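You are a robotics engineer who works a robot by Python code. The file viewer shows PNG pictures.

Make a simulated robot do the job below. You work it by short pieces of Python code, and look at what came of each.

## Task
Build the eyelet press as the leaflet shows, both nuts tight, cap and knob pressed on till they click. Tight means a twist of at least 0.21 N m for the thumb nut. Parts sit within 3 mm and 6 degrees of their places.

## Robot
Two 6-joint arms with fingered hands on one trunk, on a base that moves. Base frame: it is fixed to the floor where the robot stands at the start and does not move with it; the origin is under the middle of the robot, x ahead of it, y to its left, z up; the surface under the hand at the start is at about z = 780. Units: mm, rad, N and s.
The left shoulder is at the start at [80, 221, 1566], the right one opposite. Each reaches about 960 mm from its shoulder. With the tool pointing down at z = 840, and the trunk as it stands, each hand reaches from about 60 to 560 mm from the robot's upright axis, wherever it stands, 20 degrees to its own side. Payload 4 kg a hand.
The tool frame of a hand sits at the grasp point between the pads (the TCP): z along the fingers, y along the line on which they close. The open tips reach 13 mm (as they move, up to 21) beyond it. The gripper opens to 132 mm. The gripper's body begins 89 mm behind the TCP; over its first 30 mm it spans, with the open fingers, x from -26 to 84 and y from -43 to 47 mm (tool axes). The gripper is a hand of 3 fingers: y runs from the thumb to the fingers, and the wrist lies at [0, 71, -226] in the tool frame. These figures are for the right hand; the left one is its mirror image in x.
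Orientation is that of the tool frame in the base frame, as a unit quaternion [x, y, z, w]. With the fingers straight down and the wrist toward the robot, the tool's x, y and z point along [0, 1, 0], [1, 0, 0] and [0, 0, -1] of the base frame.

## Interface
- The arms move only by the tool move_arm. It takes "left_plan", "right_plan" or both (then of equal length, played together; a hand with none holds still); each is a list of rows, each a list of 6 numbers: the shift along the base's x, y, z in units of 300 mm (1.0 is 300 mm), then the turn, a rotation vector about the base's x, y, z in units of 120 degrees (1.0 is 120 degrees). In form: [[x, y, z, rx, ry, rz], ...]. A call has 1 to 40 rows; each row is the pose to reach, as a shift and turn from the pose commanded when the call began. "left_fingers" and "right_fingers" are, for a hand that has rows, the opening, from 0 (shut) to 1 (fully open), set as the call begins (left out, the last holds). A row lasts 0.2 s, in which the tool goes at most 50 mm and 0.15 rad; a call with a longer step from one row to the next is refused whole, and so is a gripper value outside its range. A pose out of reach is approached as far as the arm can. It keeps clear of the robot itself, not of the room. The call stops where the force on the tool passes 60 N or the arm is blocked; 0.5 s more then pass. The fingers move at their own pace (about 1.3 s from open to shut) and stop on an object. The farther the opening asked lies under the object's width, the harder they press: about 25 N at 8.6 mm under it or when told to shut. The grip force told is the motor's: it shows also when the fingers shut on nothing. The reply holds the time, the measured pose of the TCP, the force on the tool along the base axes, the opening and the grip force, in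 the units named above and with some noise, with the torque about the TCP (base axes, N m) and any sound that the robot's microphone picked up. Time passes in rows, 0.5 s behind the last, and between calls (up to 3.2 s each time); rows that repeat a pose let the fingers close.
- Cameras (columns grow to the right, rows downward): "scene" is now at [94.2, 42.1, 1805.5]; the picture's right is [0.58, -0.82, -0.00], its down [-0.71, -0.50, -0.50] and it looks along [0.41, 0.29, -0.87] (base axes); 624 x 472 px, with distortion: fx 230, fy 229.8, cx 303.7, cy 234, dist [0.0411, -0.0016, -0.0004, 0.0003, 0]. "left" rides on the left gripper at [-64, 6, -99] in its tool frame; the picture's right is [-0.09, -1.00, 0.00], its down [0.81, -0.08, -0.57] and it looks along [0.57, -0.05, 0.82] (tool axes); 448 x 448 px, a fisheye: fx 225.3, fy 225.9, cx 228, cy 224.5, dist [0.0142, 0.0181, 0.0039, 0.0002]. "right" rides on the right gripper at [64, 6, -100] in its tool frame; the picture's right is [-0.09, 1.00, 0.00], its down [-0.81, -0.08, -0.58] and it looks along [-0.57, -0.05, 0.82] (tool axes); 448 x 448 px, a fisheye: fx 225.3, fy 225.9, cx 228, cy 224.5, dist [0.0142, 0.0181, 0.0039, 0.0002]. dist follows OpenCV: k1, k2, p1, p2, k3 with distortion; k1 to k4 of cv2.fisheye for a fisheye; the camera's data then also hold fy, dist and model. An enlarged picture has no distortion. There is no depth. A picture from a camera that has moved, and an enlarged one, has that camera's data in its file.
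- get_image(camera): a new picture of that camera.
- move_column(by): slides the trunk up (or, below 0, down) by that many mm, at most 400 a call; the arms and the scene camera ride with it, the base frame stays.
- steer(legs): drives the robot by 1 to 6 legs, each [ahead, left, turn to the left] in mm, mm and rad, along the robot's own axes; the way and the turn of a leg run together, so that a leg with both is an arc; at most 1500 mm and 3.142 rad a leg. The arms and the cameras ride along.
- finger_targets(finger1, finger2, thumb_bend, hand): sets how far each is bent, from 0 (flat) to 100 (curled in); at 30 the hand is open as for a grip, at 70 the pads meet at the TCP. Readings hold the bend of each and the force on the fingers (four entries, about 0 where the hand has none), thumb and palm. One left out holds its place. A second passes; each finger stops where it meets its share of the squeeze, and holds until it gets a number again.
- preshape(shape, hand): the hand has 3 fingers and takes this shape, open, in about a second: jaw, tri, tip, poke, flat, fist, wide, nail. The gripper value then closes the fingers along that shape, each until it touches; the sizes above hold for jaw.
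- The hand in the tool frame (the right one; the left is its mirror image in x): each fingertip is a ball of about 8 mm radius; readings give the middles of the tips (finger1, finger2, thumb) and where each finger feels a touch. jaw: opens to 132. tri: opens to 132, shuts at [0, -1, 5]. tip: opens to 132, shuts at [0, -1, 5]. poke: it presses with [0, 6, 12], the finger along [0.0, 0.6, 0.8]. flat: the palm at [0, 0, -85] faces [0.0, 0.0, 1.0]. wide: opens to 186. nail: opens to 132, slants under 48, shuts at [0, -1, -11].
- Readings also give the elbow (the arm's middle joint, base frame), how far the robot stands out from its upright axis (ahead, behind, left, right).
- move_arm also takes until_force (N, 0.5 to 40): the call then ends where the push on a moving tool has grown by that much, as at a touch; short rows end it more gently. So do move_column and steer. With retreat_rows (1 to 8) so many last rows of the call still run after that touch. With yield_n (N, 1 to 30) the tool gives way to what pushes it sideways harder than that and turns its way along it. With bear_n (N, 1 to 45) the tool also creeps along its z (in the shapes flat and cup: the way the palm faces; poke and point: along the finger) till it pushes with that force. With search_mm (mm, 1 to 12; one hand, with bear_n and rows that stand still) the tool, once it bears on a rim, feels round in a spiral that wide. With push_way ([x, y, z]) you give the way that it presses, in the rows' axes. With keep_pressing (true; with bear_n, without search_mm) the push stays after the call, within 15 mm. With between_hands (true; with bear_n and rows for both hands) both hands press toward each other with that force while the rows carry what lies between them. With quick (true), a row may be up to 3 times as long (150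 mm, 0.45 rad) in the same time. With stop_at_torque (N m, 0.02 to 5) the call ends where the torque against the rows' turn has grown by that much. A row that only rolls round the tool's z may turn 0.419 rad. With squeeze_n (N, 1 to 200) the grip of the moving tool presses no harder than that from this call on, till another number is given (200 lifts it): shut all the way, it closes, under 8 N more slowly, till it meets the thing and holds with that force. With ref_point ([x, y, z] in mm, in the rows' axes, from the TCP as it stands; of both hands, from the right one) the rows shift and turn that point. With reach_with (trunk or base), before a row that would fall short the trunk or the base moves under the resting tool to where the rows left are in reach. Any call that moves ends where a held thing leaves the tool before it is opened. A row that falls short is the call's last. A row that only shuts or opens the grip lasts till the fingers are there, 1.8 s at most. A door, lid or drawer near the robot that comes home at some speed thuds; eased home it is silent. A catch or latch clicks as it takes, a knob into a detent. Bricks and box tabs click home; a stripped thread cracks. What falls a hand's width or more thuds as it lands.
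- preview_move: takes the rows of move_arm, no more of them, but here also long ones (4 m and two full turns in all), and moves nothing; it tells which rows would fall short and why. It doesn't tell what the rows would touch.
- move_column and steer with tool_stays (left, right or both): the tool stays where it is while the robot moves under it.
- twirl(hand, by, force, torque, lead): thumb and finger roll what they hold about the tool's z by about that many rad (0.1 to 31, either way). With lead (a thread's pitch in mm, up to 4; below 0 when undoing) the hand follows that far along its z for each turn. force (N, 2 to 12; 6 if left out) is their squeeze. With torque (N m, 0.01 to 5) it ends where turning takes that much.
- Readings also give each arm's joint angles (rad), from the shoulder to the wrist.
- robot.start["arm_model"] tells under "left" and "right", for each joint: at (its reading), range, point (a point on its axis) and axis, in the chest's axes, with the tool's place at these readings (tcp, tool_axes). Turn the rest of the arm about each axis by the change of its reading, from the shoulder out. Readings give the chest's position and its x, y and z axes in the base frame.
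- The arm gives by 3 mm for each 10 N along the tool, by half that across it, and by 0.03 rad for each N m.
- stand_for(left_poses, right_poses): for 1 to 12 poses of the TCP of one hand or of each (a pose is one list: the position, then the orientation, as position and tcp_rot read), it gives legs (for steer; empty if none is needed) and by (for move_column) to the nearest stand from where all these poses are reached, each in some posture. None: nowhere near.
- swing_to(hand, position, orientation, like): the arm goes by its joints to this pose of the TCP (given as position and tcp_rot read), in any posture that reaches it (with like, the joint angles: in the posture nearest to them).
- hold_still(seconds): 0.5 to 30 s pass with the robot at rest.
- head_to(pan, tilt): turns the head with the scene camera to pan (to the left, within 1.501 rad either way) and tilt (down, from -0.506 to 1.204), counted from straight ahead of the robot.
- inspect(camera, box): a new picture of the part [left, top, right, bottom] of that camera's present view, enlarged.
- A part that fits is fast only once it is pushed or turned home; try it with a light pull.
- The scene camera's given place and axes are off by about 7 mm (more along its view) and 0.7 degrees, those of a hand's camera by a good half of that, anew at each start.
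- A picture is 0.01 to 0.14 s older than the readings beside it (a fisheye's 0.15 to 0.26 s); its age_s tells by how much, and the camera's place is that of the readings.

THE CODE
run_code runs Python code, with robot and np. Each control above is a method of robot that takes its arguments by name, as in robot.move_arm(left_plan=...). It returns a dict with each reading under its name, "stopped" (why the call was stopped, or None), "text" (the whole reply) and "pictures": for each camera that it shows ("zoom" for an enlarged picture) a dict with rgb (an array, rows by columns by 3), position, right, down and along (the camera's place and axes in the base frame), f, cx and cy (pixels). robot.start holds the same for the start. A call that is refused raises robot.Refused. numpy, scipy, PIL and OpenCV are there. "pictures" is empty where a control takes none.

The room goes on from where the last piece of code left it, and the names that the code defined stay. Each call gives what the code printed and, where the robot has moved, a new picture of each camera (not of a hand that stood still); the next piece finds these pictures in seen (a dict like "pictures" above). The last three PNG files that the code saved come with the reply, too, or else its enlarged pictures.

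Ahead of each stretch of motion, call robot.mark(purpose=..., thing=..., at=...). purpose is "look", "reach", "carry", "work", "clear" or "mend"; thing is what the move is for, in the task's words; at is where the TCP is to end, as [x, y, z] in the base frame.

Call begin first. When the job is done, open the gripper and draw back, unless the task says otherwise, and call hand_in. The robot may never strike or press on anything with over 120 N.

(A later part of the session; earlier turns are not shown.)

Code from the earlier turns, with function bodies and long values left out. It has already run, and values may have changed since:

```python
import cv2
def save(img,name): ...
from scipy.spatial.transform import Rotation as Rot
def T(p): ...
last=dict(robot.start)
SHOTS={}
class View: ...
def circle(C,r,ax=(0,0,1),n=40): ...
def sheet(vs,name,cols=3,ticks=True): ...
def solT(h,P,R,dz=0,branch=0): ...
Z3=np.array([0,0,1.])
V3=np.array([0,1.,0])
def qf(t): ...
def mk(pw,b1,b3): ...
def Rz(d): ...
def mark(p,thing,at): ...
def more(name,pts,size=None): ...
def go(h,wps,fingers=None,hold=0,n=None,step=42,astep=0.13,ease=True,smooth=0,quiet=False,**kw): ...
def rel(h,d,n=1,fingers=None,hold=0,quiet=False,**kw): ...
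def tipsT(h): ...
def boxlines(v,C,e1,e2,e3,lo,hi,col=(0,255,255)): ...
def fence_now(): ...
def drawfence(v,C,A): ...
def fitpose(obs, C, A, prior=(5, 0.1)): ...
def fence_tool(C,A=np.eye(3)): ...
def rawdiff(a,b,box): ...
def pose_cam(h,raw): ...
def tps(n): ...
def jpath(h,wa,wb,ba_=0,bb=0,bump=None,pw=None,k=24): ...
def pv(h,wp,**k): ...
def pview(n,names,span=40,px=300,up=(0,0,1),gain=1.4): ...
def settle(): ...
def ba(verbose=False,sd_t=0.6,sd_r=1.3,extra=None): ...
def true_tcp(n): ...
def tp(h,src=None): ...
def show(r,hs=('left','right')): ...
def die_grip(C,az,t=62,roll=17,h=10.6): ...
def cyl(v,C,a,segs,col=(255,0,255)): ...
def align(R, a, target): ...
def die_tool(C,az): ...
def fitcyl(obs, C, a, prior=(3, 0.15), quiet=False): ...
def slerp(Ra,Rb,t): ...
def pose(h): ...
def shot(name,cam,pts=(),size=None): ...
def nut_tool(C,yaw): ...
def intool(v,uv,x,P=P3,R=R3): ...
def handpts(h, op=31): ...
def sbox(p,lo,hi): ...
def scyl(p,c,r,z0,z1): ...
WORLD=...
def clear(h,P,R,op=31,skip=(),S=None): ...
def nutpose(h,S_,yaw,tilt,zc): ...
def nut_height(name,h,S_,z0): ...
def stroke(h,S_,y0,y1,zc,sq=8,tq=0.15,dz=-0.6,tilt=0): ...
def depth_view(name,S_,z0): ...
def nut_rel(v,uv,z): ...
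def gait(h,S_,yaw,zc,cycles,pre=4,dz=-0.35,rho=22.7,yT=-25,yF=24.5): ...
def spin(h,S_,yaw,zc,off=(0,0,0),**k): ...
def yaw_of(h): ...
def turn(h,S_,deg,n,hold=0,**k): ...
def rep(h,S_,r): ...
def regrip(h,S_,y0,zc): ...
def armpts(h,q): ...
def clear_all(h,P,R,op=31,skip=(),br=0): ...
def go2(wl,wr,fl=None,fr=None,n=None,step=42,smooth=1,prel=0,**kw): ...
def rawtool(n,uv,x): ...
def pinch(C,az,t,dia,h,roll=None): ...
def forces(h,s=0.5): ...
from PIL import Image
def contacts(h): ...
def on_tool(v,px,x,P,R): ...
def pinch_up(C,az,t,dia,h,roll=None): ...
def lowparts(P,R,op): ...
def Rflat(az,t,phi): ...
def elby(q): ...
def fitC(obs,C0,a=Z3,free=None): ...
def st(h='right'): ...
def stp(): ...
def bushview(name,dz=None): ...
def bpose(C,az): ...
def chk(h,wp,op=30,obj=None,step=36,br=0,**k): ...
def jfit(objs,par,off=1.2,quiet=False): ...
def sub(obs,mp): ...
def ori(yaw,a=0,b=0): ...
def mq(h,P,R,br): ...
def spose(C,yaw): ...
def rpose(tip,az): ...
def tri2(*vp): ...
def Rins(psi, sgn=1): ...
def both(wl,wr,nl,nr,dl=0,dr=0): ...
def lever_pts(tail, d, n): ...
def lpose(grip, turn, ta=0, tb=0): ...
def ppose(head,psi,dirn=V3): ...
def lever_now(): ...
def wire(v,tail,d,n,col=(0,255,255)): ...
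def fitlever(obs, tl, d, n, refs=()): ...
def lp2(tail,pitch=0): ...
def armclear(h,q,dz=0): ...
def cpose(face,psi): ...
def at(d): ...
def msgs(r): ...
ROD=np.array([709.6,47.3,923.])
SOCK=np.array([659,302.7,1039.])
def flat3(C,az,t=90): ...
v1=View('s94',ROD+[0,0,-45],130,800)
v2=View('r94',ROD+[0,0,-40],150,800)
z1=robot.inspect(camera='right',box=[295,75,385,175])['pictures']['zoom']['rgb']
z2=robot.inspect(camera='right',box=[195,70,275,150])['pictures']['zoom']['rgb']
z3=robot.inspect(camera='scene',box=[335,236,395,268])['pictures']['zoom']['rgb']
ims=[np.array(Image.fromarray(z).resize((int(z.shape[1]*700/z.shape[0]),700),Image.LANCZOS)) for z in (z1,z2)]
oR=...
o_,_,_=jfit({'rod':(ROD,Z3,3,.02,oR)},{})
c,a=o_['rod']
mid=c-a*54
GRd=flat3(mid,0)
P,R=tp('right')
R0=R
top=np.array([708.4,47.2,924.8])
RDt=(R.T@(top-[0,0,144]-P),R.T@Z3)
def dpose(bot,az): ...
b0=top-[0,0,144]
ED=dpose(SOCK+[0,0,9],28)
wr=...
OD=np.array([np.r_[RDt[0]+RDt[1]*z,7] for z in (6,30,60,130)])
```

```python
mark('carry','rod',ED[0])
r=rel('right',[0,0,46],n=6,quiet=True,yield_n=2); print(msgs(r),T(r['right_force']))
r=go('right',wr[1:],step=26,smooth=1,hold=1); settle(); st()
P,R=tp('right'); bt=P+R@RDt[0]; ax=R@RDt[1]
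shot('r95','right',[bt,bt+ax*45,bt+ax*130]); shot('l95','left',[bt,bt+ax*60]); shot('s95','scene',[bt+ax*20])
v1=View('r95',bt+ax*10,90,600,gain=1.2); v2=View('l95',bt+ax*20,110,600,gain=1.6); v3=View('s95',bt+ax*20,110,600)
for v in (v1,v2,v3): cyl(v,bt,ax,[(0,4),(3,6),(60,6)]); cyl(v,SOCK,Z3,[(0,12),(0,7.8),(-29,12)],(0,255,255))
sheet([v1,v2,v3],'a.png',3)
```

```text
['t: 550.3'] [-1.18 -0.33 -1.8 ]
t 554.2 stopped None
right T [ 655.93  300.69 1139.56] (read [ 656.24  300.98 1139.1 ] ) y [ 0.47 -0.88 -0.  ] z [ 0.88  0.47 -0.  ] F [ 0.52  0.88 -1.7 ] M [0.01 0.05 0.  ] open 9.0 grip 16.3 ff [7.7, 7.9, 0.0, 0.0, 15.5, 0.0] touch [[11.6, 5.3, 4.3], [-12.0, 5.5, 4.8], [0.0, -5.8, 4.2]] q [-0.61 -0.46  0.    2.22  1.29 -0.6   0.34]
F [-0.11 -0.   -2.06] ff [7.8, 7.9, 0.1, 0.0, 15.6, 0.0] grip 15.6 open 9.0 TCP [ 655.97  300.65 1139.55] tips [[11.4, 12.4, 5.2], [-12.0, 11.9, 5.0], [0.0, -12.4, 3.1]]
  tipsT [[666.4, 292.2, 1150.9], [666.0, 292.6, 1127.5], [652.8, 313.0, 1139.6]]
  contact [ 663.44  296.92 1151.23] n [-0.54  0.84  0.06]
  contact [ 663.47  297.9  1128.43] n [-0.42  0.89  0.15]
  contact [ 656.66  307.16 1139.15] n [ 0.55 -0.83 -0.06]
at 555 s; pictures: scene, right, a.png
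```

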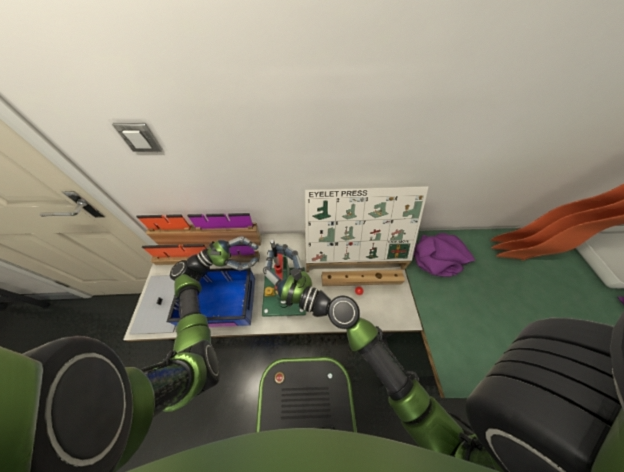

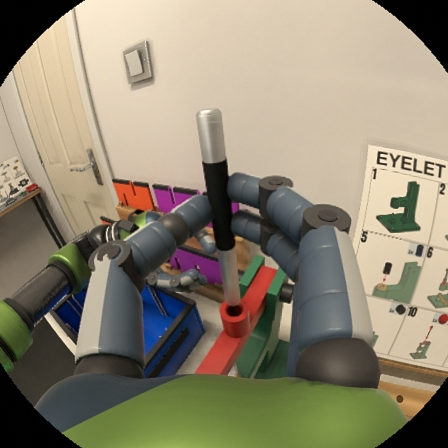

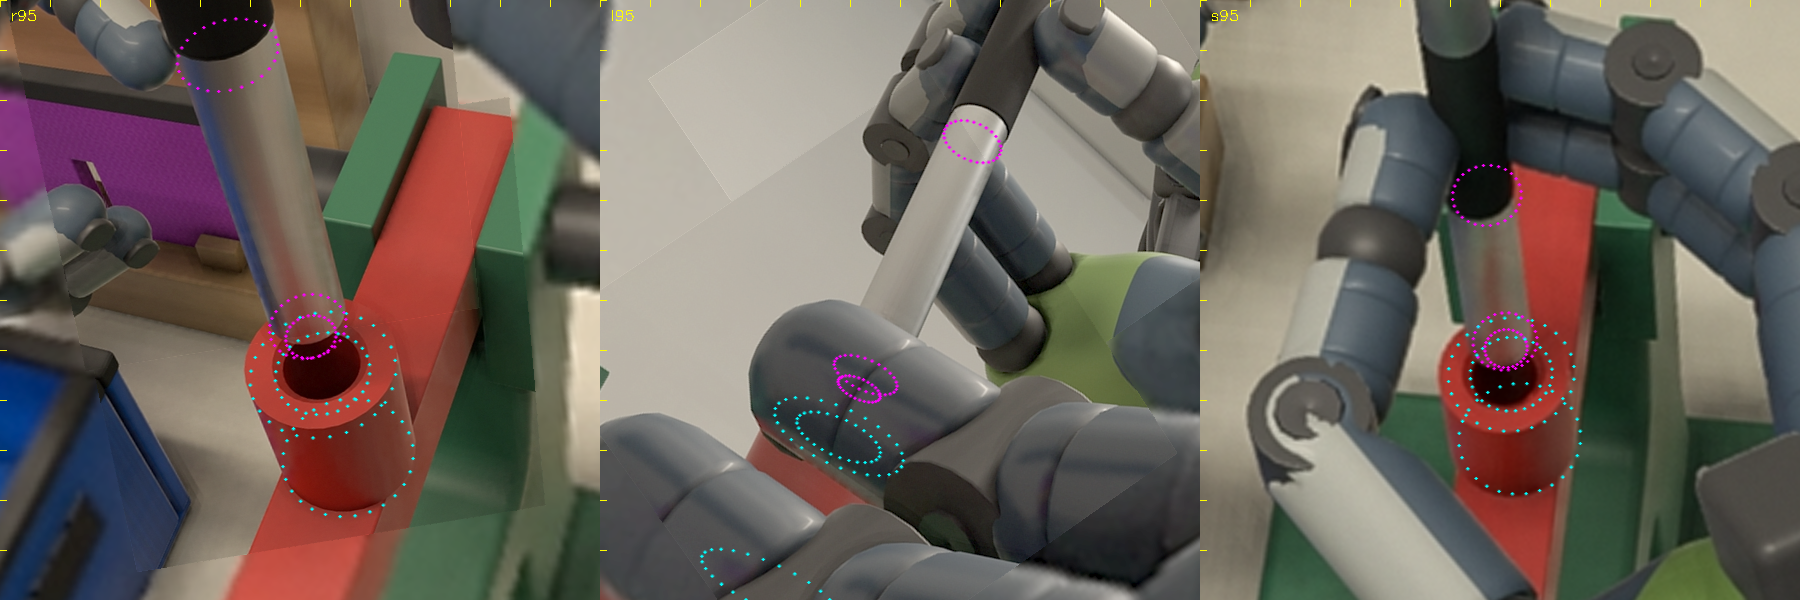

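```python
v4=View('r95',bt+ax*110,90,600,gain=1.2); 
oR=[('s',v1,6,p,.25) for p in [(183,75),(282,60),(268,315),(342,305)]]+[('c',v1,(0,4.3),(308,346),.4),('c',v1,('S',6),(235,60),.4)]
oR+=[('s',v2,6,p,.25) for p in [(350,118),(405,140),(262,303),(318,332)]]+[('c',v2,('S',6),(380,104),.4)]
oR+=[('s',v3,6,p,.3) for p in [(251,225),(316,215),(268,335),(330,330),(220,20),(287,10)]]+[('c',v3,(0,4.3),(300,366),.5),('c',v3,('S',6),(285,219),.5)]
oS=[('c',v1,(0,12),p,.25) for p in [(245,375),(315,429),(398,360),(360,303),(380,403),(265,412)]]+[('c',v1,(-1.5,6.3),p,.25) for p in [(283,372),(360,365)]]
oS+=[('c',v3,(0,12),p,.3) for p in [(239,375),(303,433),(367,372),(258,418),(348,415)]]
o_,pr_,sh_=jfit({'rod':(bt,ax,4,.05,oR),'sock':(SOCK,Z3,2,.02,oS),'k1':([704.6,324.6,1016.4],V3,.4,.01,[('p',v1,0,(324,217),.4)]),'k2':([704.6,281,1016.4],V3,.4,.01,[('p',v1,0,(524,254),.5),('p',v3,0,(452,225),.4)])},{'S':(62,4)})
print('bottom-socket',o_['rod'][0]-o_['sock'][0])
```

```text
rod [ 660.28  303.   1051.48] axis [-0.01  0.11 57.3 ]
sock [ 659.37  302.86 1040.92] axis [-0.66 -0.47 57.29]
k1 [ 705.28  324.13 1016.52] axis [ 0.  57.3  0. ]
k2 [ 705.68  280.97 1016.7 ] axis [-0.  57.3  0. ]
{'S': 61.0} {'r95': array([0., 0., 0.]), 'l95': array([-0.36,  0.26,  0.6 ]), 's95': array([-1.55,  0.9 , -0.08])} res [-0.3 -0.6 -0.9 -2.1 -0.1  0.2 -0.5 -0.4 -1.2 -1.  -0.2 -1.1 -0.4 -1.  -0.5 -1.5 -2.4 -0.  -0.1  1.5 -0.5  2.7  3.8  1.9 -0.   0.2  0.2  1.1  0.5 -0.1  1.3  0.  -3.   1.   1.7  0.4 -2.2  1.8]
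bottom-socket [ 0.91  0.14 10.56]
at 555 s; pictures: none, as the robot has not moved
```

```python
Pr0=tp('right')[0]; mark('carry','rod',Pr0+[-1,0,-39])
r=rel('right',[-0.9,-0.1,-8],n=2,quiet=True)
r=rel('right',[0,0,-40],n=14,until_force=6,yield_n=1.5,quiet=True); print(msgs(r),T(r['right_force']),tp('right')[0]-Pr0)
forces('right'); print(tp('right')[0]-Pr0)
P,R=tp('right'); bt=P+R@RDt[0]
shot('r96','right',[SOCK,[619,302,985]]); shot('l96','left',[[619,303,975],SOCK]); v1=View('r96',SOCK+[-10,0,-10],130,700,gain=1.2); v2=View('l96',[640,303,990],140,700,gain=1.8)
for v in (v1,v2): cyl(v,SOCK,Z3,[(0,12)],(0,255,255)); cyl(v,[619,303.2,988],Z3,[(0,16),(-12.3,16)])
sheet([v1,v2],'a.png',2)
```

```text
['t: 558.8', "stopped in row 14 (right hand): the force on the tool changed by as much as was asked; the commanded pose now lies on the row's line, as far along as the tool got"] [-0.68  1.09  0.2 ] [ -0.11   0.75 -42.17]
F [-0.2   0.07 -0.08] [7.7, 8.0, 0.0, 0.0, 15.6, 0.0] 9.1 15.8 [ 655.52  301.36 1097.36]
[ -0.45   0.71 -42.19]
at 559 s; pictures: scene, right, a.png
```

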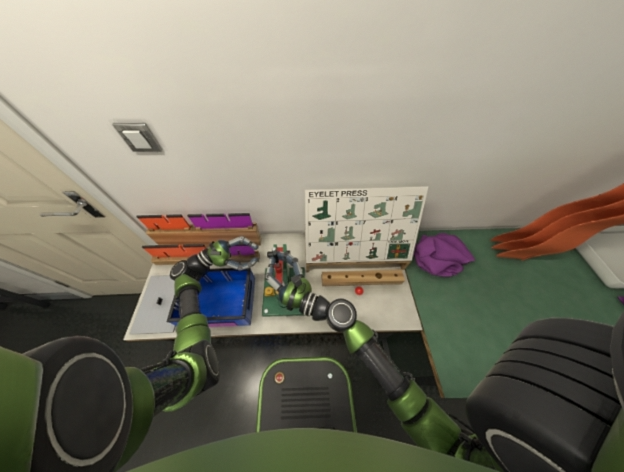

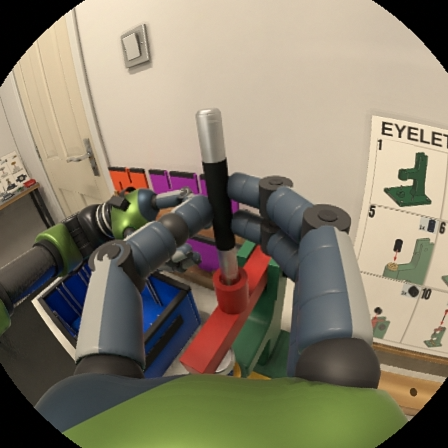

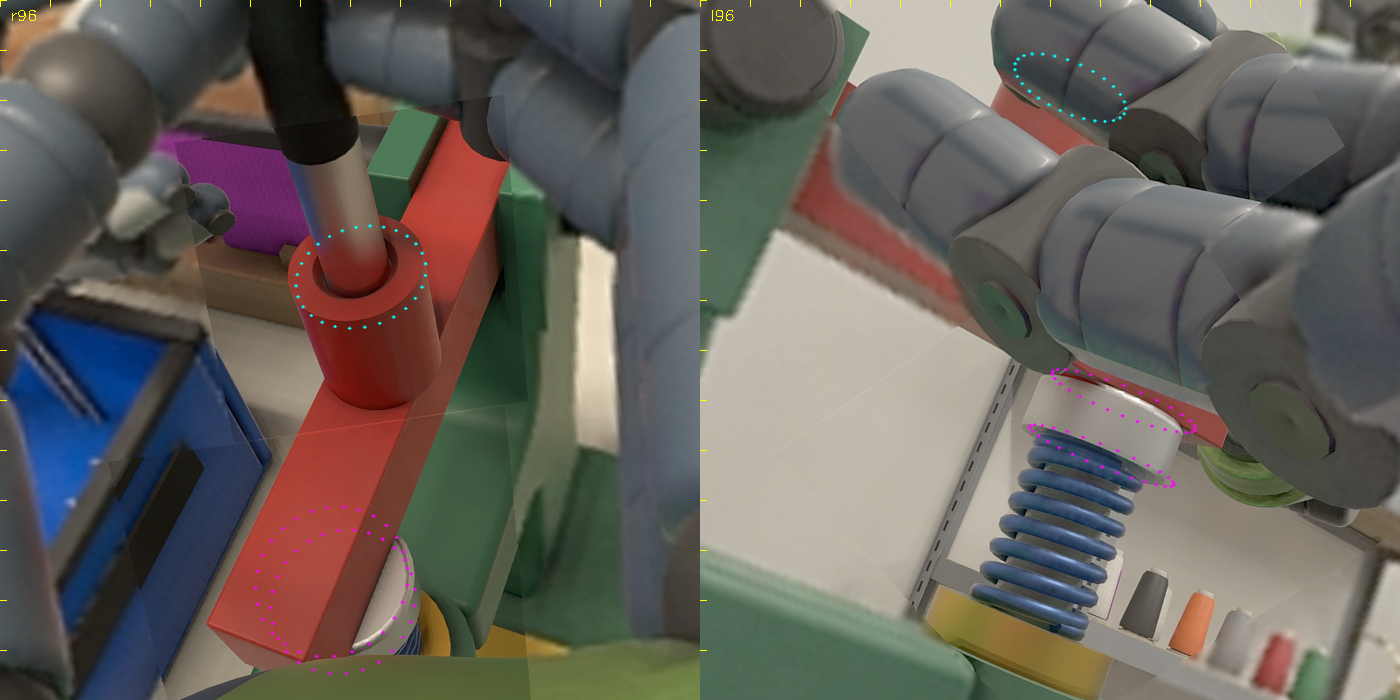

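```python
KN=np.array([656.5,0.8,794.5]); RT_=np.array([659,302.9,1150.7])
WORLD['rodup']=lambda p:scyl(p,(659,302.9),6.5,1030,1151); WORLD.pop('knob',None)
out=[]
for yaw in (-135,-120,-105,-90,-75):
    for a in (-10,0,10,16):
        R=ori(yaw,a,0); P=KN+[0,0,1.5]-R@[0,1.5,4.3]; m,q=mq('right',P,R,0); c=clear('right',P,R,42,skip=('table',))
        row=[]
        for turn in (-30,0,25):
            R2=Rz(turn)@R; P2=RT_+[0,0,23]-R2@[0,1.5,4.3]
            row.append([round(float(solT('right',P2,R2,dz,0)[0]),2) for dz in (0,60,110)])
        print(yaw,a,round(m,2),round(elby(q)),c,row)
```

```text
-135 -10 0.71 -223 (-14.2, 'rack') [[0.12, 0.28, 0.3], [-0.1, -0.14, -0.1], [0.05, 0.19, 0.26]]
-135 0 0.87 -216 (-13.5, 'rack') [[0.08, 0.21, 0.25], [-0.09, -0.08, -0.07], [0.07, 0.22, 0.32]]
-135 10 0.82 -215 (-12.4, 'rack') [[0.05, 0.13, 0.2], [0.01, -0.01, -0.04], [0.11, 0.29, 0.37]]
-135 16 0.8 -218 (-11.0, 'rack') [[-0.01, 0.09, 0.17], [0.06, 0.02, -0.02], [0.15, 0.34, 0.39]]
-120 -10 0.55 -228 (-9.6, 'rack') [[0.08, 0.06, 0.06], [-0.01, 0.06, 0.12], [-0.02, 0.09, 0.2]]
-120 0 0.69 -219 (-7.1, 'rack') [[-0.02, 0.0, 0.02], [0.08, 0.13, 0.17], [0.01, 0.15, 0.27]]
-120 10 0.84 -213 (-3.6, 'rack') [[-0.12, -0.06, -0.01], [0.13, 0.2, 0.21], [0.06, 0.23, 0.36]]
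-120 16 0.81 -212 (-1.5, 'rack') [[-0.11, -0.1, -0.03], [0.16, 0.23, 0.22], [0.11, 0.29, 0.4]]
-105 -10 0.39 -232 (-0.1, 'rack') [[-0.1, -0.14, -0.1], [0.03, 0.16, 0.27], [-0.12, -0.02, 0.08]]
-105 0 0.52 -222 (4.5, 'rack') [[-0.09, -0.08, -0.07], [0.05, 0.2, 0.33], [-0.07, 0.05, 0.15]]
-105 10 0.67 -214 (8.5, 'rack') [[0.01, -0.01, -0.04], [0.1, 0.27, 0.41], [-0.01, 0.13, 0.26]]
-105 16 0.77 -209 (10.6, 'rack') [[0.06, 0.02, -0.02], [0.14, 0.32, 0.4], [0.05, 0.2, 0.34]]
-90 -10 0.25 -234 (0.6, 'rack') [[-0.01, 0.06, 0.12], [-0.05, 0.06, 0.16], [-0.22, -0.14, -0.05]]
-90 0 0.36 -227 (5.1, 'rack') [[0.08, 0.13, 0.17], [-0.02, 0.11, 0.23], [-0.17, -0.07, 0.02]]
-90 10 0.47 -218 (7.1, 'rack') [[0.13, 0.2, 0.21], [0.04, 0.2, 0.33], [-0.1, 0.02, 0.13]]
-90 16 0.55 -211 (7.3, 'rack') [[0.16, 0.23, 0.22], [0.09, 0.26, 0.4], [-0.04, 0.09, 0.2]]
-75 -10 0.13 -234 (-10.1, 'rack') [[0.03, 0.16, 0.27], [-0.15, -0.05, 0.03], [-0.34, -0.26, -0.19]]
-75 0 0.21 -230 (-5.7, 'rack') [[0.05, 0.2, 0.33], [-0.1, 0.01, 0.11], [-0.28, -0.2, -0.11]]
-75 10 0.3 -223 (-2.1, 'rack') [[0.1, 0.27, 0.41], [-0.04, 0.1, 0.22], [-0.21, -0.11, -0.02]]
-75 16 0.35 -217 (-0.8, 'rack') [[0.14, 0.32, 0.4], [0.02, 0.17, 0.3], [-0.15, -0.04, 0.05]]
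at 559 s; pictures: none, as the robot has not moved
```

```python
import inspect as _i
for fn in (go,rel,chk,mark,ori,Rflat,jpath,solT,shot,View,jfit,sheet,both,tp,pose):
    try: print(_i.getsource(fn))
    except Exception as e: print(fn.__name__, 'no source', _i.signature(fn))
st('right'); st('left')
print(KN, RT_, SOCK)
print(WORLD.keys() if isinstance(WORLD,dict) else WORLD)
```

```text
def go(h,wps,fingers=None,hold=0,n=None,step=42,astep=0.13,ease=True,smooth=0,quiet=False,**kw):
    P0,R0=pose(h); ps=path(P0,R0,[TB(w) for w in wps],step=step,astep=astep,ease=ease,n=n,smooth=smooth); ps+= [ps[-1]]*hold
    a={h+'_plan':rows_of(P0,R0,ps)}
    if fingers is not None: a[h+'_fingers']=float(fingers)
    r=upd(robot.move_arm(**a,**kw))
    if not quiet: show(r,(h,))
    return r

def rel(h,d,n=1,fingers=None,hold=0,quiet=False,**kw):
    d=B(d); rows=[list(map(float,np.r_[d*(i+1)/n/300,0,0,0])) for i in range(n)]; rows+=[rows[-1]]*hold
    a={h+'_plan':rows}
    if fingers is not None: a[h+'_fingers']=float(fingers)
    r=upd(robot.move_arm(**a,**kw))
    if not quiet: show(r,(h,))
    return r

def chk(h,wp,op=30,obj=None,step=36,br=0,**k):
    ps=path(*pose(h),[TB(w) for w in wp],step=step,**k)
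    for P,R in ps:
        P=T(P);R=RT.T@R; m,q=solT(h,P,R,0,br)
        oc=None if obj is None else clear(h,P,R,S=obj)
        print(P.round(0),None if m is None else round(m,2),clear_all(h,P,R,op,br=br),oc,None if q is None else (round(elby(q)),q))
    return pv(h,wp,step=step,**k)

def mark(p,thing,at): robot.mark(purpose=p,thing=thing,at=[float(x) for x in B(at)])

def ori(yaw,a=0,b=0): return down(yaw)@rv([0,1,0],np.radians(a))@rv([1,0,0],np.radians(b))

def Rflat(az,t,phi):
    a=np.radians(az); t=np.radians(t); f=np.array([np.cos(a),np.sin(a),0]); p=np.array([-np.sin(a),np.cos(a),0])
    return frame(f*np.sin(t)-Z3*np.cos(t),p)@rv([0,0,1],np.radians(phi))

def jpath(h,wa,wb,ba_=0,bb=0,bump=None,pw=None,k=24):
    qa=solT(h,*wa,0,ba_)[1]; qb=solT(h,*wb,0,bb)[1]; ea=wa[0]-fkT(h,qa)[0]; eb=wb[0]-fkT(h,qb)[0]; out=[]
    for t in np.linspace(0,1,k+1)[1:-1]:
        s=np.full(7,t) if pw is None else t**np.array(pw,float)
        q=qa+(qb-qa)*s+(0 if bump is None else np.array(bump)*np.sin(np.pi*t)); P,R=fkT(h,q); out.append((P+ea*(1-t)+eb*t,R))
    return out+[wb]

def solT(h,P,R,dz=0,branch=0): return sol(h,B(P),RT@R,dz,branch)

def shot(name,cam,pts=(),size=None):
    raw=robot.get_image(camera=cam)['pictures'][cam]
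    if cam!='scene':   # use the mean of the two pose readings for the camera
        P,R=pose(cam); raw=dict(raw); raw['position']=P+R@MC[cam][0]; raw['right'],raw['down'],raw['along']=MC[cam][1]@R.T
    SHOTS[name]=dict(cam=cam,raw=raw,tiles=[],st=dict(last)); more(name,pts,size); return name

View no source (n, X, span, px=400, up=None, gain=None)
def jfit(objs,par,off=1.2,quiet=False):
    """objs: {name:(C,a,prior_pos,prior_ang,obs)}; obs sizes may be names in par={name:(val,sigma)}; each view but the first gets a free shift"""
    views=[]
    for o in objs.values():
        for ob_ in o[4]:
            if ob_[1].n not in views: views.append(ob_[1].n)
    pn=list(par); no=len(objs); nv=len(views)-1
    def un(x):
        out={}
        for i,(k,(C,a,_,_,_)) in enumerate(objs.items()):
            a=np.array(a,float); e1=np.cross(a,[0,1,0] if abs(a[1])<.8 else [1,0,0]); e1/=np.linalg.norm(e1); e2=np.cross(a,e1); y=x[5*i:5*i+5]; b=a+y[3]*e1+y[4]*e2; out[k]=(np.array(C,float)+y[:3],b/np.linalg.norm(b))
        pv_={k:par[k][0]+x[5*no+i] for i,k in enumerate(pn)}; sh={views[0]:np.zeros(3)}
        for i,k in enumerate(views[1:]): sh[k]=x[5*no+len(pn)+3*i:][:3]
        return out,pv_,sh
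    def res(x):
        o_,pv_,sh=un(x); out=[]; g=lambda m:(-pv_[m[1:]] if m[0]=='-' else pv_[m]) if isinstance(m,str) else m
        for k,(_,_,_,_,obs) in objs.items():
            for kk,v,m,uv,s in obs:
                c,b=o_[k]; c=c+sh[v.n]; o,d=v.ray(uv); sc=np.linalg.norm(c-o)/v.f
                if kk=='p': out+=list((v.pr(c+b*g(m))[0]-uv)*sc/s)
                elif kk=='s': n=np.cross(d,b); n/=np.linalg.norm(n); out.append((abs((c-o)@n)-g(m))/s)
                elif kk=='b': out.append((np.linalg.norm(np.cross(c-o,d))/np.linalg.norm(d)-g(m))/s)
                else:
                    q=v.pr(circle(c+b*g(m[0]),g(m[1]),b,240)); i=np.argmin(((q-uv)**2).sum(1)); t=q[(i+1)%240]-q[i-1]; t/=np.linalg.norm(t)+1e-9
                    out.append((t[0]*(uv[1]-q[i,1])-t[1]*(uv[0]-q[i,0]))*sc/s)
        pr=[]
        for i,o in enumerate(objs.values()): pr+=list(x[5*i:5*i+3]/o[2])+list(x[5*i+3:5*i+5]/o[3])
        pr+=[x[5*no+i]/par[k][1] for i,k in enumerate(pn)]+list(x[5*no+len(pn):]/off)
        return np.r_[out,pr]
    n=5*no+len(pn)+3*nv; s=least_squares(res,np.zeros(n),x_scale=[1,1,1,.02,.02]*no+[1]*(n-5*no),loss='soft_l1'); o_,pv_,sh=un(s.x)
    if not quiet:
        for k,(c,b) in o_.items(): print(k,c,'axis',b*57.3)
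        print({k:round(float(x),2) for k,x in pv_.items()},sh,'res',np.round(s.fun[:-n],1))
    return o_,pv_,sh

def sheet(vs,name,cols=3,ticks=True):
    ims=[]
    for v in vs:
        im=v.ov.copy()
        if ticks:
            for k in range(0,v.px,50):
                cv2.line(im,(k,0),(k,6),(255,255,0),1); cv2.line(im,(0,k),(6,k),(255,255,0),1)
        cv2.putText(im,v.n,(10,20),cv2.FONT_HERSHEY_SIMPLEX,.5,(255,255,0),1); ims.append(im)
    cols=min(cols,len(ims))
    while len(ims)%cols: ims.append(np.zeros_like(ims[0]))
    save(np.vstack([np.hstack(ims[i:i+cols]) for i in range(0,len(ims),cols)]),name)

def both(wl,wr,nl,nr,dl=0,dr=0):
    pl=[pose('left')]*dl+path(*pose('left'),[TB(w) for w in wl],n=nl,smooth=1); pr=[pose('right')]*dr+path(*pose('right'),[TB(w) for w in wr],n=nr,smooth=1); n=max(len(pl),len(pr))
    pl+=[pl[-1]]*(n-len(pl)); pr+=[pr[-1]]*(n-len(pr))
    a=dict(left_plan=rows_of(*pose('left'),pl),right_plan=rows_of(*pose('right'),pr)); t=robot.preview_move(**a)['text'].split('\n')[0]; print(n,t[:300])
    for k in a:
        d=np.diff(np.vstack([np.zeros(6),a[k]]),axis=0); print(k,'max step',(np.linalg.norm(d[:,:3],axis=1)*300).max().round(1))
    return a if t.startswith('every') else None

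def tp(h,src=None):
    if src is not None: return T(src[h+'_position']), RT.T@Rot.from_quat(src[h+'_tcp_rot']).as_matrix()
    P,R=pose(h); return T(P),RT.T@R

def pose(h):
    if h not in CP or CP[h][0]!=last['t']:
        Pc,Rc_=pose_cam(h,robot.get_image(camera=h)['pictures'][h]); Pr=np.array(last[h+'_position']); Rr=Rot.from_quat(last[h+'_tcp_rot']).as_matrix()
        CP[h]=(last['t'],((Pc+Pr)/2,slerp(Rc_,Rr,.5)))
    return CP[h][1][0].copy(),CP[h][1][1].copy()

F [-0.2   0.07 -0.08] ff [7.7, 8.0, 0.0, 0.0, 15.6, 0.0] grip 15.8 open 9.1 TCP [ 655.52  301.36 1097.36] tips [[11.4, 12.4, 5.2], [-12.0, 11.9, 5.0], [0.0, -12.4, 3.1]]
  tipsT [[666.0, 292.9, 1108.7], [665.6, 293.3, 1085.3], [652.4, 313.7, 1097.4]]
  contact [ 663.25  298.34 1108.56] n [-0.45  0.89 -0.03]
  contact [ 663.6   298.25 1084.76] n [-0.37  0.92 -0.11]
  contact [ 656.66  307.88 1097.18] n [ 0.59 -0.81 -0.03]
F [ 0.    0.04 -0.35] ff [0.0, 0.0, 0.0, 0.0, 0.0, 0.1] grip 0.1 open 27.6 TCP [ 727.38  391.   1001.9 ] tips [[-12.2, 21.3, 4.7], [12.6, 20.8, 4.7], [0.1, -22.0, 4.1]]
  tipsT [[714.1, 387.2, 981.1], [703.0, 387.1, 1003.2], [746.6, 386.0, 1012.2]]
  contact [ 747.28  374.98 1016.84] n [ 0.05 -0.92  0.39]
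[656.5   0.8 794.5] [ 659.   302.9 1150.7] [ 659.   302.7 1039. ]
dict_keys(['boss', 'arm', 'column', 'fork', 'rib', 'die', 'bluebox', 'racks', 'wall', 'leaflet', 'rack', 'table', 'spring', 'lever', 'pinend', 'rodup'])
at 559 s; pictures: none, as the robot has not moved
```

```python
for k,v in WORLD.items(): print(k,v)
shot('s97','scene',[KN,RT_])
save(SHOTS['s97']['raw']['rgb'],'s.png')
sheet([View('s97',KN,200,px=600),View('s97',RT_-[0,0,60],300,px=600)],'a.png',2)
```

```text
boss <function <lambda> at 0x7fb41704cb80>
arm <function <lambda> at 0x7fb41704c900>
column <function <lambda> at 0x7fb41704db20>
fork <function <lambda> at 0x7fb41704d580>
rib <function <lambda> at 0x7fb41704d4e0>
die <function <lambda> at 0x7fb41704d3a0>
bluebox <function <lambda> at 0x7fb41704e7a0>
racks <function <lambda> at 0x7fb417395260>
wall <function <lambda> at 0x7fb41706c5e0>
leaflet <function <lambda> at 0x7fb416fec7c0>
rack <function <lambda> at 0x7fb41704c720>
table <function <lambda> at 0x7fb416faf9c0>
spring <function <lambda> at 0x7fb41704e700>
lever <function <lambda> at 0x7fb417395800>
pinend <function <lambda> at 0x7fb41706ede0>
rodup <function <lambda> at 0x7fb417394e00>
at 559 s; pictures: s.png, a.png
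```

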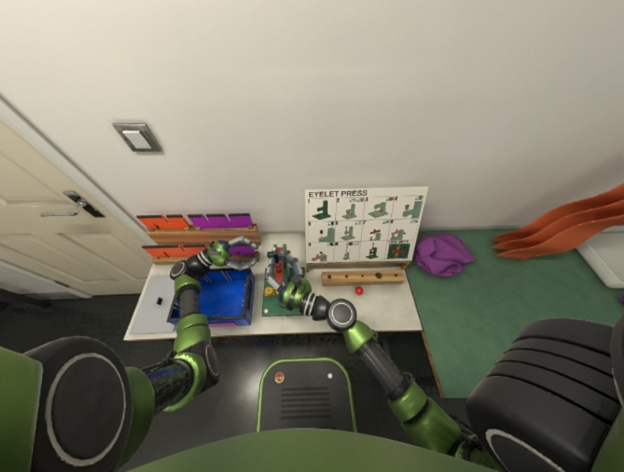

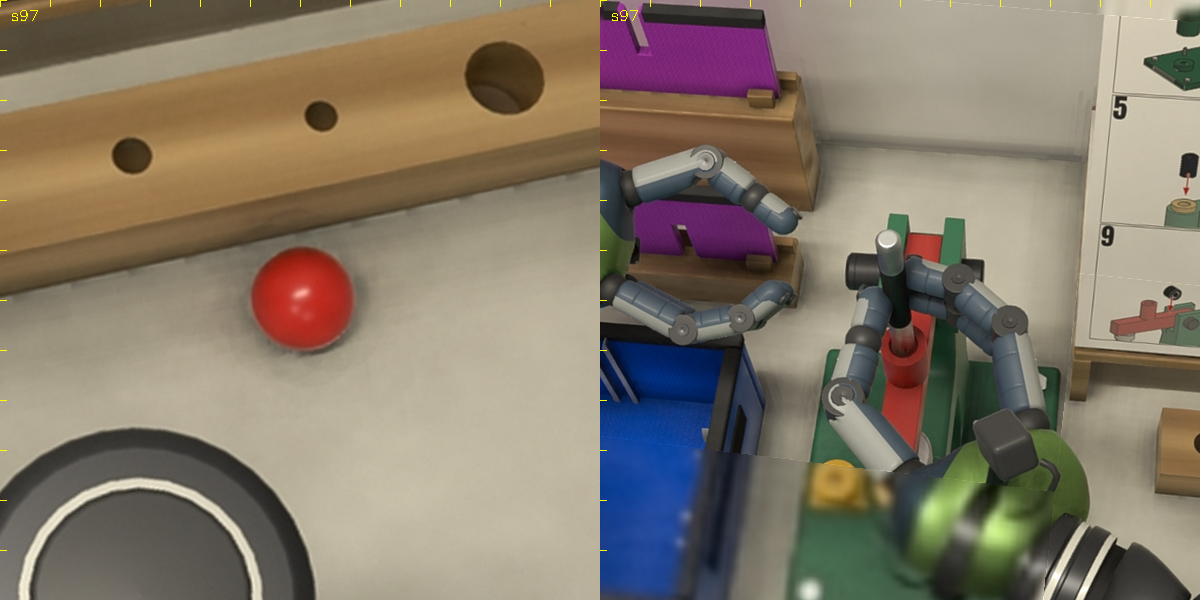

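```python
z=robot.inspect(camera='scene',box=[302,186,432,270])['pictures']['zoom']; print(z['rgb'].shape); save(z['rgb'],'a.png')
z=robot.inspect(camera='scene',box=[325,238,415,266])['pictures']['zoom']; print(z['rgb'].shape); save(z['rgb'],'b.png')
```

```text
(471, 624, 3)
(471, 624, 3)
at 559 s; pictures: a.png, b.png
```

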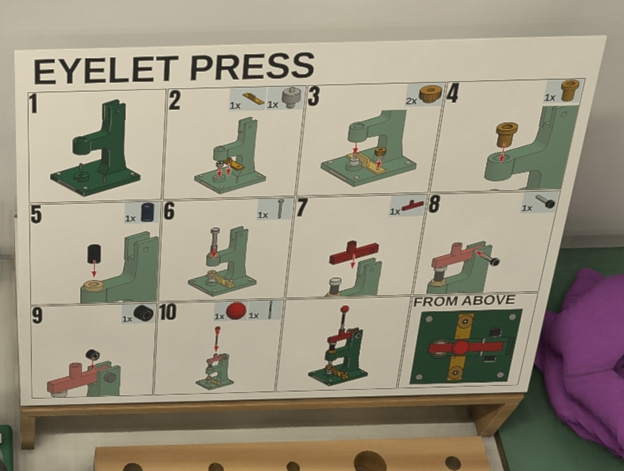

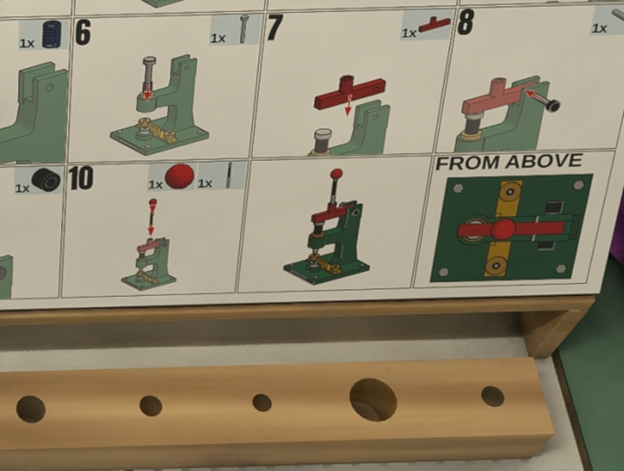

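```python
P0,R0=tp('right'); print(R0.round(2)); print('q',last['right_joints'] if 'right_joints' in last else [k for k in last])
Rk=ori(-105,12,0); print(Rk.round(2)); Pk=KN+[0,0,1.5]-Rk@[0,1.5,4.3]; print(Pk)
print('angle',np.degrees(Rot.from_matrix(Rk@R0.T).magnitude()))
f=np.array([np.cos(np.radians(28)),np.sin(np.radians(28)),0])
wp=[(P0-40*f,R0),(np.array([590,200,1060.]),slerp(R0,Rk,.3)),(np.array([610,70,950.]),slerp(R0,Rk,.75)),(Pk-Rk[:,2]*55,Rk)]
chk('right',wp,42,smooth=1)
```

```text
[[-0.    0.47  0.88]
 [-0.   -0.88  0.47]
 [ 1.   -0.    0.  ]]
q ['stopped', 'text', 't', 'left_position', 'left_tcp_rot', 'left_force', 'left_moment', 'left_opening', 'left_finger_force', 'left_shape', 'left_bend', 'left_finger forces', 'left_fingertips', 'left_joint angles', 'left_elbow', 'right_position', 'right_tcp_rot', 'right_force', 'right_moment', 'right_opening', 'right_finger_force', 'right_shape', 'right_bend', 'right_finger forces', 'right_fingertips', 'right_joint angles', 'right_elbow', 'trunk travel left (down, up)', 'robot x, y, heading', 'stands out', 'chest position', 'chest axes', 'head pan, tilt', 'pictures', 'arm_model', "left joints allow a turn about the tool's z of", "right joints allow a turn about the tool's z of", 'right_touch', 'stopped in row 5 (right hand)', 'left_mean force', 'right_mean force', 'stopped in row 14 (right hand)', 'stopped in row 4 (right hand)', 'stopped in row 3 (right hand)', 'stopped in row 12 (right hand)', 'stopped in row 10 (right hand)', 'fingers rolled', 'strokes', 'left_touch', 'stopped in row 11 (left hand)', 'stopped in row 7 (right hand)', 'stopped in row 6 (right hand)', 'stopped in row 6 (left hand)', 'stopped in row 8 (left hand)', 'stopped in row 8 (right hand)', 'right_still pressing with', 'heard', 'stopped in row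 10 (left hand)', 'stopped in row 14 (left hand)']
[[ 0.94 -0.26  0.2 ]
 [-0.25 -0.97 -0.05]
 [ 0.21  0.   -0.98]]
[656.02   2.48 800.21]
angle 87.60144211542821
[ 638.  291. 1097.] 0.45 (19.6, 'rodup') None (-304, array([-0.61, -0.51,  0.  ,  2.11,  1.52, -0.58,  0.07]))
[ 621.  274. 1092.] 0.41 (32.4, 'rodup') None (-318, array([-0.61, -0.57,  0.  ,  2.16,  1.52, -0.56,  0.08]))
[ 610.  254. 1084.] 0.34 (45.9, 'rodup') None (-330, array([-0.61, -0.64,  0.  ,  2.22,  1.4 , -0.52,  0.28]))
[ 602.  232. 1075.] 0.29 (60.9, 'rodup') None (-336, array([-0.59, -0.69,  0.  ,  2.28,  1.27, -0.52,  0.49]))
[ 595.  211. 1064.] 0.24 (66.6, 'lever') None (-334, array([-0.54, -0.73,  0.  ,  2.32,  1.16, -0.55,  0.68]))
[ 593.  189. 1050.] 0.22 (74.9, 'lever') None (-320, array([-0.45, -0.75,  0.  ,  2.35,  1.08, -0.63,  0.82]))
[ 595.  167. 1032.] 0.21 (85.1, 'lever') None (-294, array([-0.33, -0.75,  0.  ,  2.36,  1.04, -0.75,  0.92]))
[ 599.  144. 1013.] 0.22 (95.3, 'lever') None (-266, array([-0.2 , -0.73,  0.  ,  2.35,  1.  , -0.88,  1.01]))
[602. 121. 994.] 0.23 (108.3, 'lever') None (-241, array([-0.09, -0.69,  0.  ,  2.34,  0.95, -1.01,  1.09]))
[606.  99. 975.] 0.25 (126.1, 'lever') None (-221, array([ 0.01, -0.65,  0.  ,  2.31,  0.91, -1.12,  1.18]))
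[610.  77. 954.] 0.3 (138.7, 'rack') None (-208, array([ 0.08, -0.59,  0.  ,  2.27,  0.86, -1.22,  1.27]))
[617.  58. 931.] 0.36 (115.9, 'rack') None (-202, array([ 0.13, -0.52,  0.  ,  2.2 ,  0.82, -1.3 ,  1.34]))
[626.  40. 905.] 0.45 (89.3, 'rack') None (-202, array([ 0.17, -0.44,  0.  ,  2.12,  0.78, -1.35,  1.4 ]))
[635.  24. 881.] 0.54 (63.3, 'rack') None (-204, array([ 0.19, -0.37,  0.  ,  2.02,  0.73, -1.39,  1.46]))
[641.  12. 864.] 0.6 (45.1, 'rack') None (-207, array([ 0.21, -0.31,  0.  ,  1.95,  0.71, -1.41,  1.49]))
[645.   5. 854.] 0.59 (34.6, 'rack') None (-208, array([ 0.22, -0.29,  0.  ,  1.9 ,  0.7 , -1.42,  1.5 ]))
16 every row is in reach
at 559 s; pictures: scene
```

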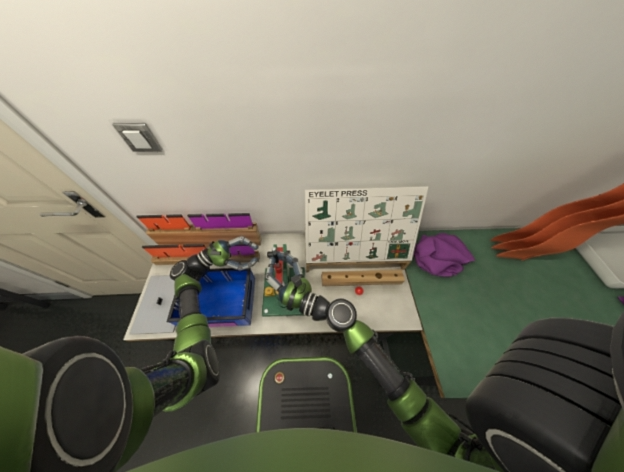

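```python
mark('clear','handle rod',P0-40*f)
r=rel('right',[0,0,0],n=2,fingers=46/132,quiet=True); print(msgs(r)); st('right')
mark('reach','knob',Pk-Rk[:,2]*45)
wp=[(P0-45*f,R0),(np.array([592,200,1060.]),slerp(R0,Rk,.3)),(np.array([612,70,950.]),slerp(R0,Rk,.75)),(Pk-Rk[:,2]*45,Rk)]
r=go('right',wp,smooth=1,step=38); print(msgs(r)); st('right')
```

```text
['t: 560.9']
F [-0.06 -0.09  0.15] ff [0.1, 0.0, 0.0, 0.1, 0.0, 0.1] grip 0.1 open 45.7 TCP [ 656.19  299.89 1097.82] tips [[11.8, 30.5, 6.3], [-11.9, 30.3, 4.6], [0.0, -32.4, 4.3]]
  tipsT [[676.2, 276.0, 1109.6], [674.6, 275.4, 1085.9], [644.6, 330.5, 1097.9]]
  contact [ 663.9   296.87 1109.03] n [-0.51  0.86 -0.02]
  contact [ 664.28  296.76 1085.23] n [-0.44  0.9  -0.03]
  contact [ 657.33  306.41 1097.64] n [ 0.47 -0.88 -0.01]
t 564.6 stopped None
right T [646.42   6.09 843.17] (read [646.66   6.73 843.4 ] ) y [-0.26 -0.97 -0.  ] z [ 0.2  -0.05 -0.98] F [ 0.22 -0.29  0.  ] M [-0.01  0.01 -0.02] open 45.8 grip 0.0 ff [0.0, 0.0, 0.0, 0.0, 0.0, 0.1] touch None q [ 0.23 -0.29  0.    1.88  0.71 -1.4   1.47]
['t: 564.6']
F [-0.06 -0.09  0.15] ff [0.0, 0.0, 0.0, 0.0, 0.0, 0.1] grip 0.0 open 45.8 TCP [646.42   6.09 843.17] tips [[11.8, 30.5, 6.3], [-11.9, 30.3, 4.6], [0.0, -32.4, 4.3]]
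  tipsT [[651.0, -26.7, 839.3], [628.3, -20.4, 836.0], [655.6, 37.2, 839.1]]
  contact [656.49  -3.09 840.2 ] n [0.23 0.97 0.04]
  contact [633.96   2.6  835.03] n [ 0.24  0.97 -0.04]
  contact [648.4   10.96 839.14] n [-0.27 -0.96  0.  ]
at 565 s; pictures: scene, right
```

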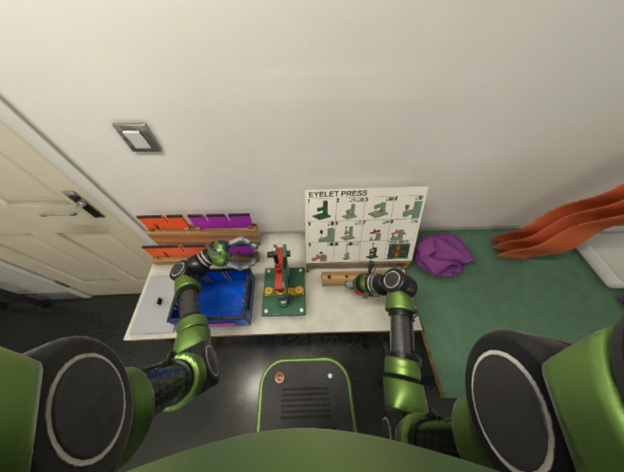

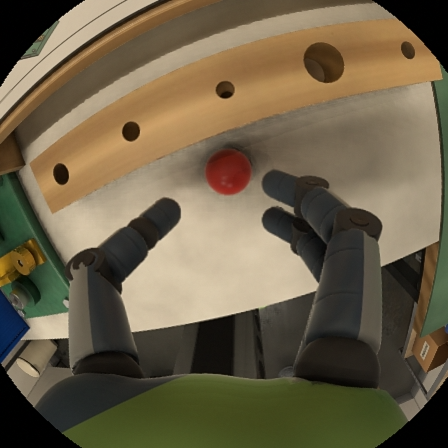

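```python
shot('r97','right',[KN]); shot('s98','scene',[KN,RT_,SOCK]); shot('l97','left',[RT_,SOCK])
va=View('r97',KN,70,px=560); vb=View('s98',KN,70,px=560); vc=View('s98',RT_-[0,0,60],170,px=560)
def ball(v,C,R=17,col=(0,255,0)):
    o=v.ray((0,0))[0]; d=C-o; D=np.linalg.norm(d); d=d/D
    q=v.pr(circle(C-d*R*R/D,R*np.sqrt(1-R*R/D/D),d,36))
    for x in q: cv2.circle(v.ov,(int(round(x[0])),int(round(x[1]))),1,col,-1)
ball(va,KN); ball(vb,KN)
for X in (RT_,SOCK):
    for x in vc.pr(circle(X,6,Z3,16)): cv2.circle(vc.ov,(int(x[0]),int(x[1])),1,(0,255,0),-1)
sheet([va,vb,vc],'a.png',3)
```

```text
at 565 s; pictures: a.png
```

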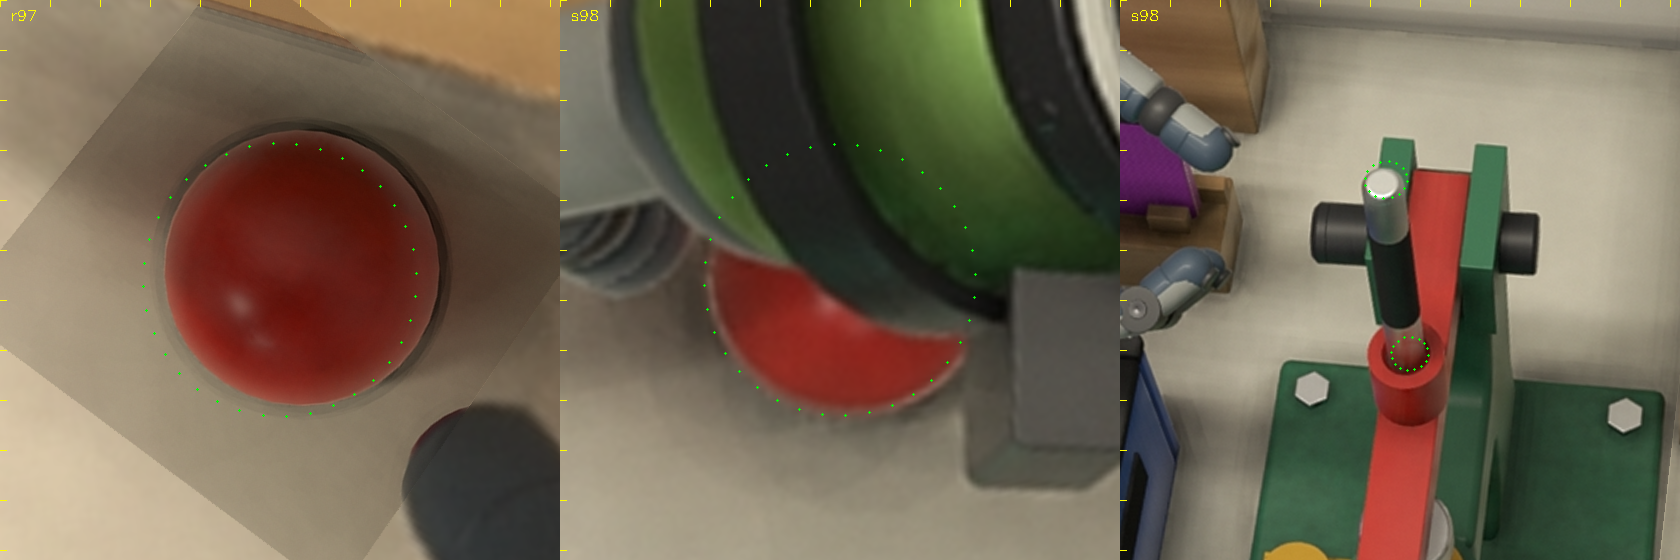

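```python
o,d=va.ray((302.5,267)); d=d/np.linalg.norm(d)
K1=o+d*(794.5-o[2])/d[2]; print(o,K1,K1-KN, np.linalg.norm(K1-o), 'apparent R',136.7/va.f*np.linalg.norm(K1-o))
P,R=tp('right'); print(P,R.round(3))
for a in (8,10,12):
  Rk=ori(-105,a,0); Pk=K1+[0,0,1.5]-Rk@[0,1.5,4.3]
  S=handpts('right',44); p=Pk+S[:,:3]@Rk.T
  print(a,Pk,{k:round(float((ff(p)-S[:,3]).min()),1) for k,ff in WORLD.items() if k in('table','rack','leaflet')}, solT('right',Pk,Rk)[0])
print(last['right_fingertips'], last['right_bend'])
```

```text
[683.26 -14.98 957.1 ] [658.86  -1.53 794.5 ] [ 2.36 -2.33  0.  ] 164.96598611539358 apparent R 17.028516746945645
[646.42   6.09 843.17] [[ 0.94 -0.26  0.2 ]
 [-0.25 -0.97 -0.05]
 [ 0.21 -0.01 -0.98]]
8 [658.67   0.08 800.26] {'leaflet': 37.5, 'rack': 5.1, 'table': 4.1} 0.632354970436735
10 [658.53   0.11 800.23] {'leaflet': 38.0, 'rack': 5.9, 'table': 3.7} 0.6639363548163515
12 [658.39   0.15 800.21] {'leaflet': 38.5, 'rack': 6.7, 'table': 3.3} 0.696346958773534
[[11.8, 30.5, 6.3], [-11.9, 30.3, 4.6], [0.0, -32.4, 4.3]] [56.0, 56.0, 56.0]
at 565 s; pictures: none, as the robot has not moved
```

```python
KN=K1.copy(); Rk=ori(-105,11,0); Pk=KN+[0,0,1.7]-Rk@[0,1.5,4.6]
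mark('reach','knob',Pk)
r=go('right',[(Pk-Rk[:,2]*18,Rk),(Pk,Rk)],n=5); print(msgs(r)); st('right')
shot('r98','right',[KN]); va=View('r98',KN,80,px=640); ball(va,KN); sheet([va],'a.png',1)
```

```text
t 566.1 stopped None
right T [657.6   -0.59 800.96] (read [657.92  -0.43 801.1 ] ) y [-0.26 -0.96  0.  ] z [ 0.19 -0.05 -0.98] F [0.22 0.03 0.2 ] M [-0.02 -0.    0.02] open 45.8 grip 0.0 ff [0.0, 0.0, 0.0, 0.0, 0.1, 0.0] touch None q [ 0.24 -0.23  0.    1.71  0.72 -1.33  1.41]
['t: 566.1']
F [-0.06 -0.09  0.15] ff [0.0, 0.0, 0.0, 0.0, 0.1, 0.0] grip 0.0 open 45.8 TCP [657.6   -0.59 800.96] tips [[11.8, 30.5, 6.3], [-11.9, 30.3, 4.6], [0.0, -32.4, 4.3]]
  tipsT [[661.9, -33.4, 797.1], [639.2, -27.0, 794.2], [667.0, 30.4, 796.7]]
  contact [667.55  -9.85 797.82] n [0.23 0.97 0.03]
  contact [644.98  -3.98 793.03] n [ 0.24  0.97 -0.05]
  contact [659.55   4.26 796.89] n [-0.27 -0.96  0.01]
at 566 s; pictures: scene, right, a.png
```

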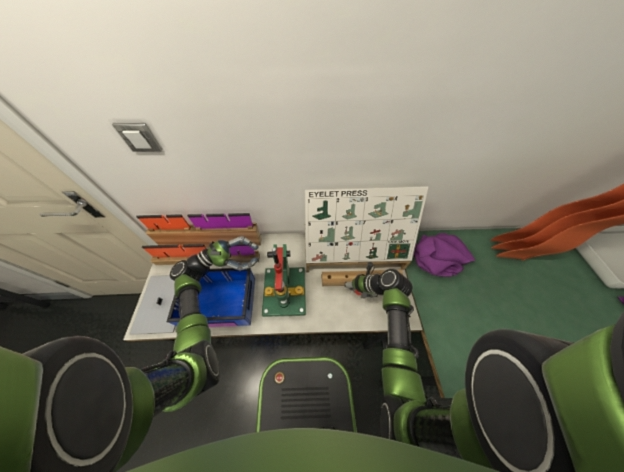

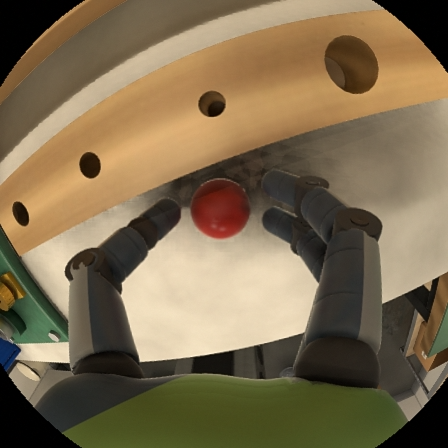

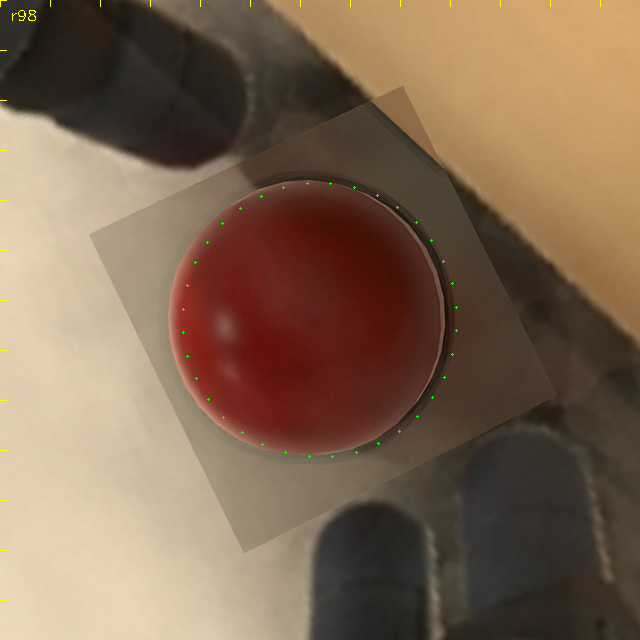

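```python
o,d=va.ray((306.5,317.5)); d=d/np.linalg.norm(d); P,R=tp('right')
for K2 in (o+d*(794.5-o[2])/d[2], o+d*17*va.f/138):
    print(K2, R.T@(K2-P))
```

```text
[657.85  -0.12 794.5 ] [-1.14 -0.52  6.36]
[658.56  -0.53 796.73] [ 0.07 -0.32  4.32]
at 566 s; pictures: none, as the robot has not moved
```

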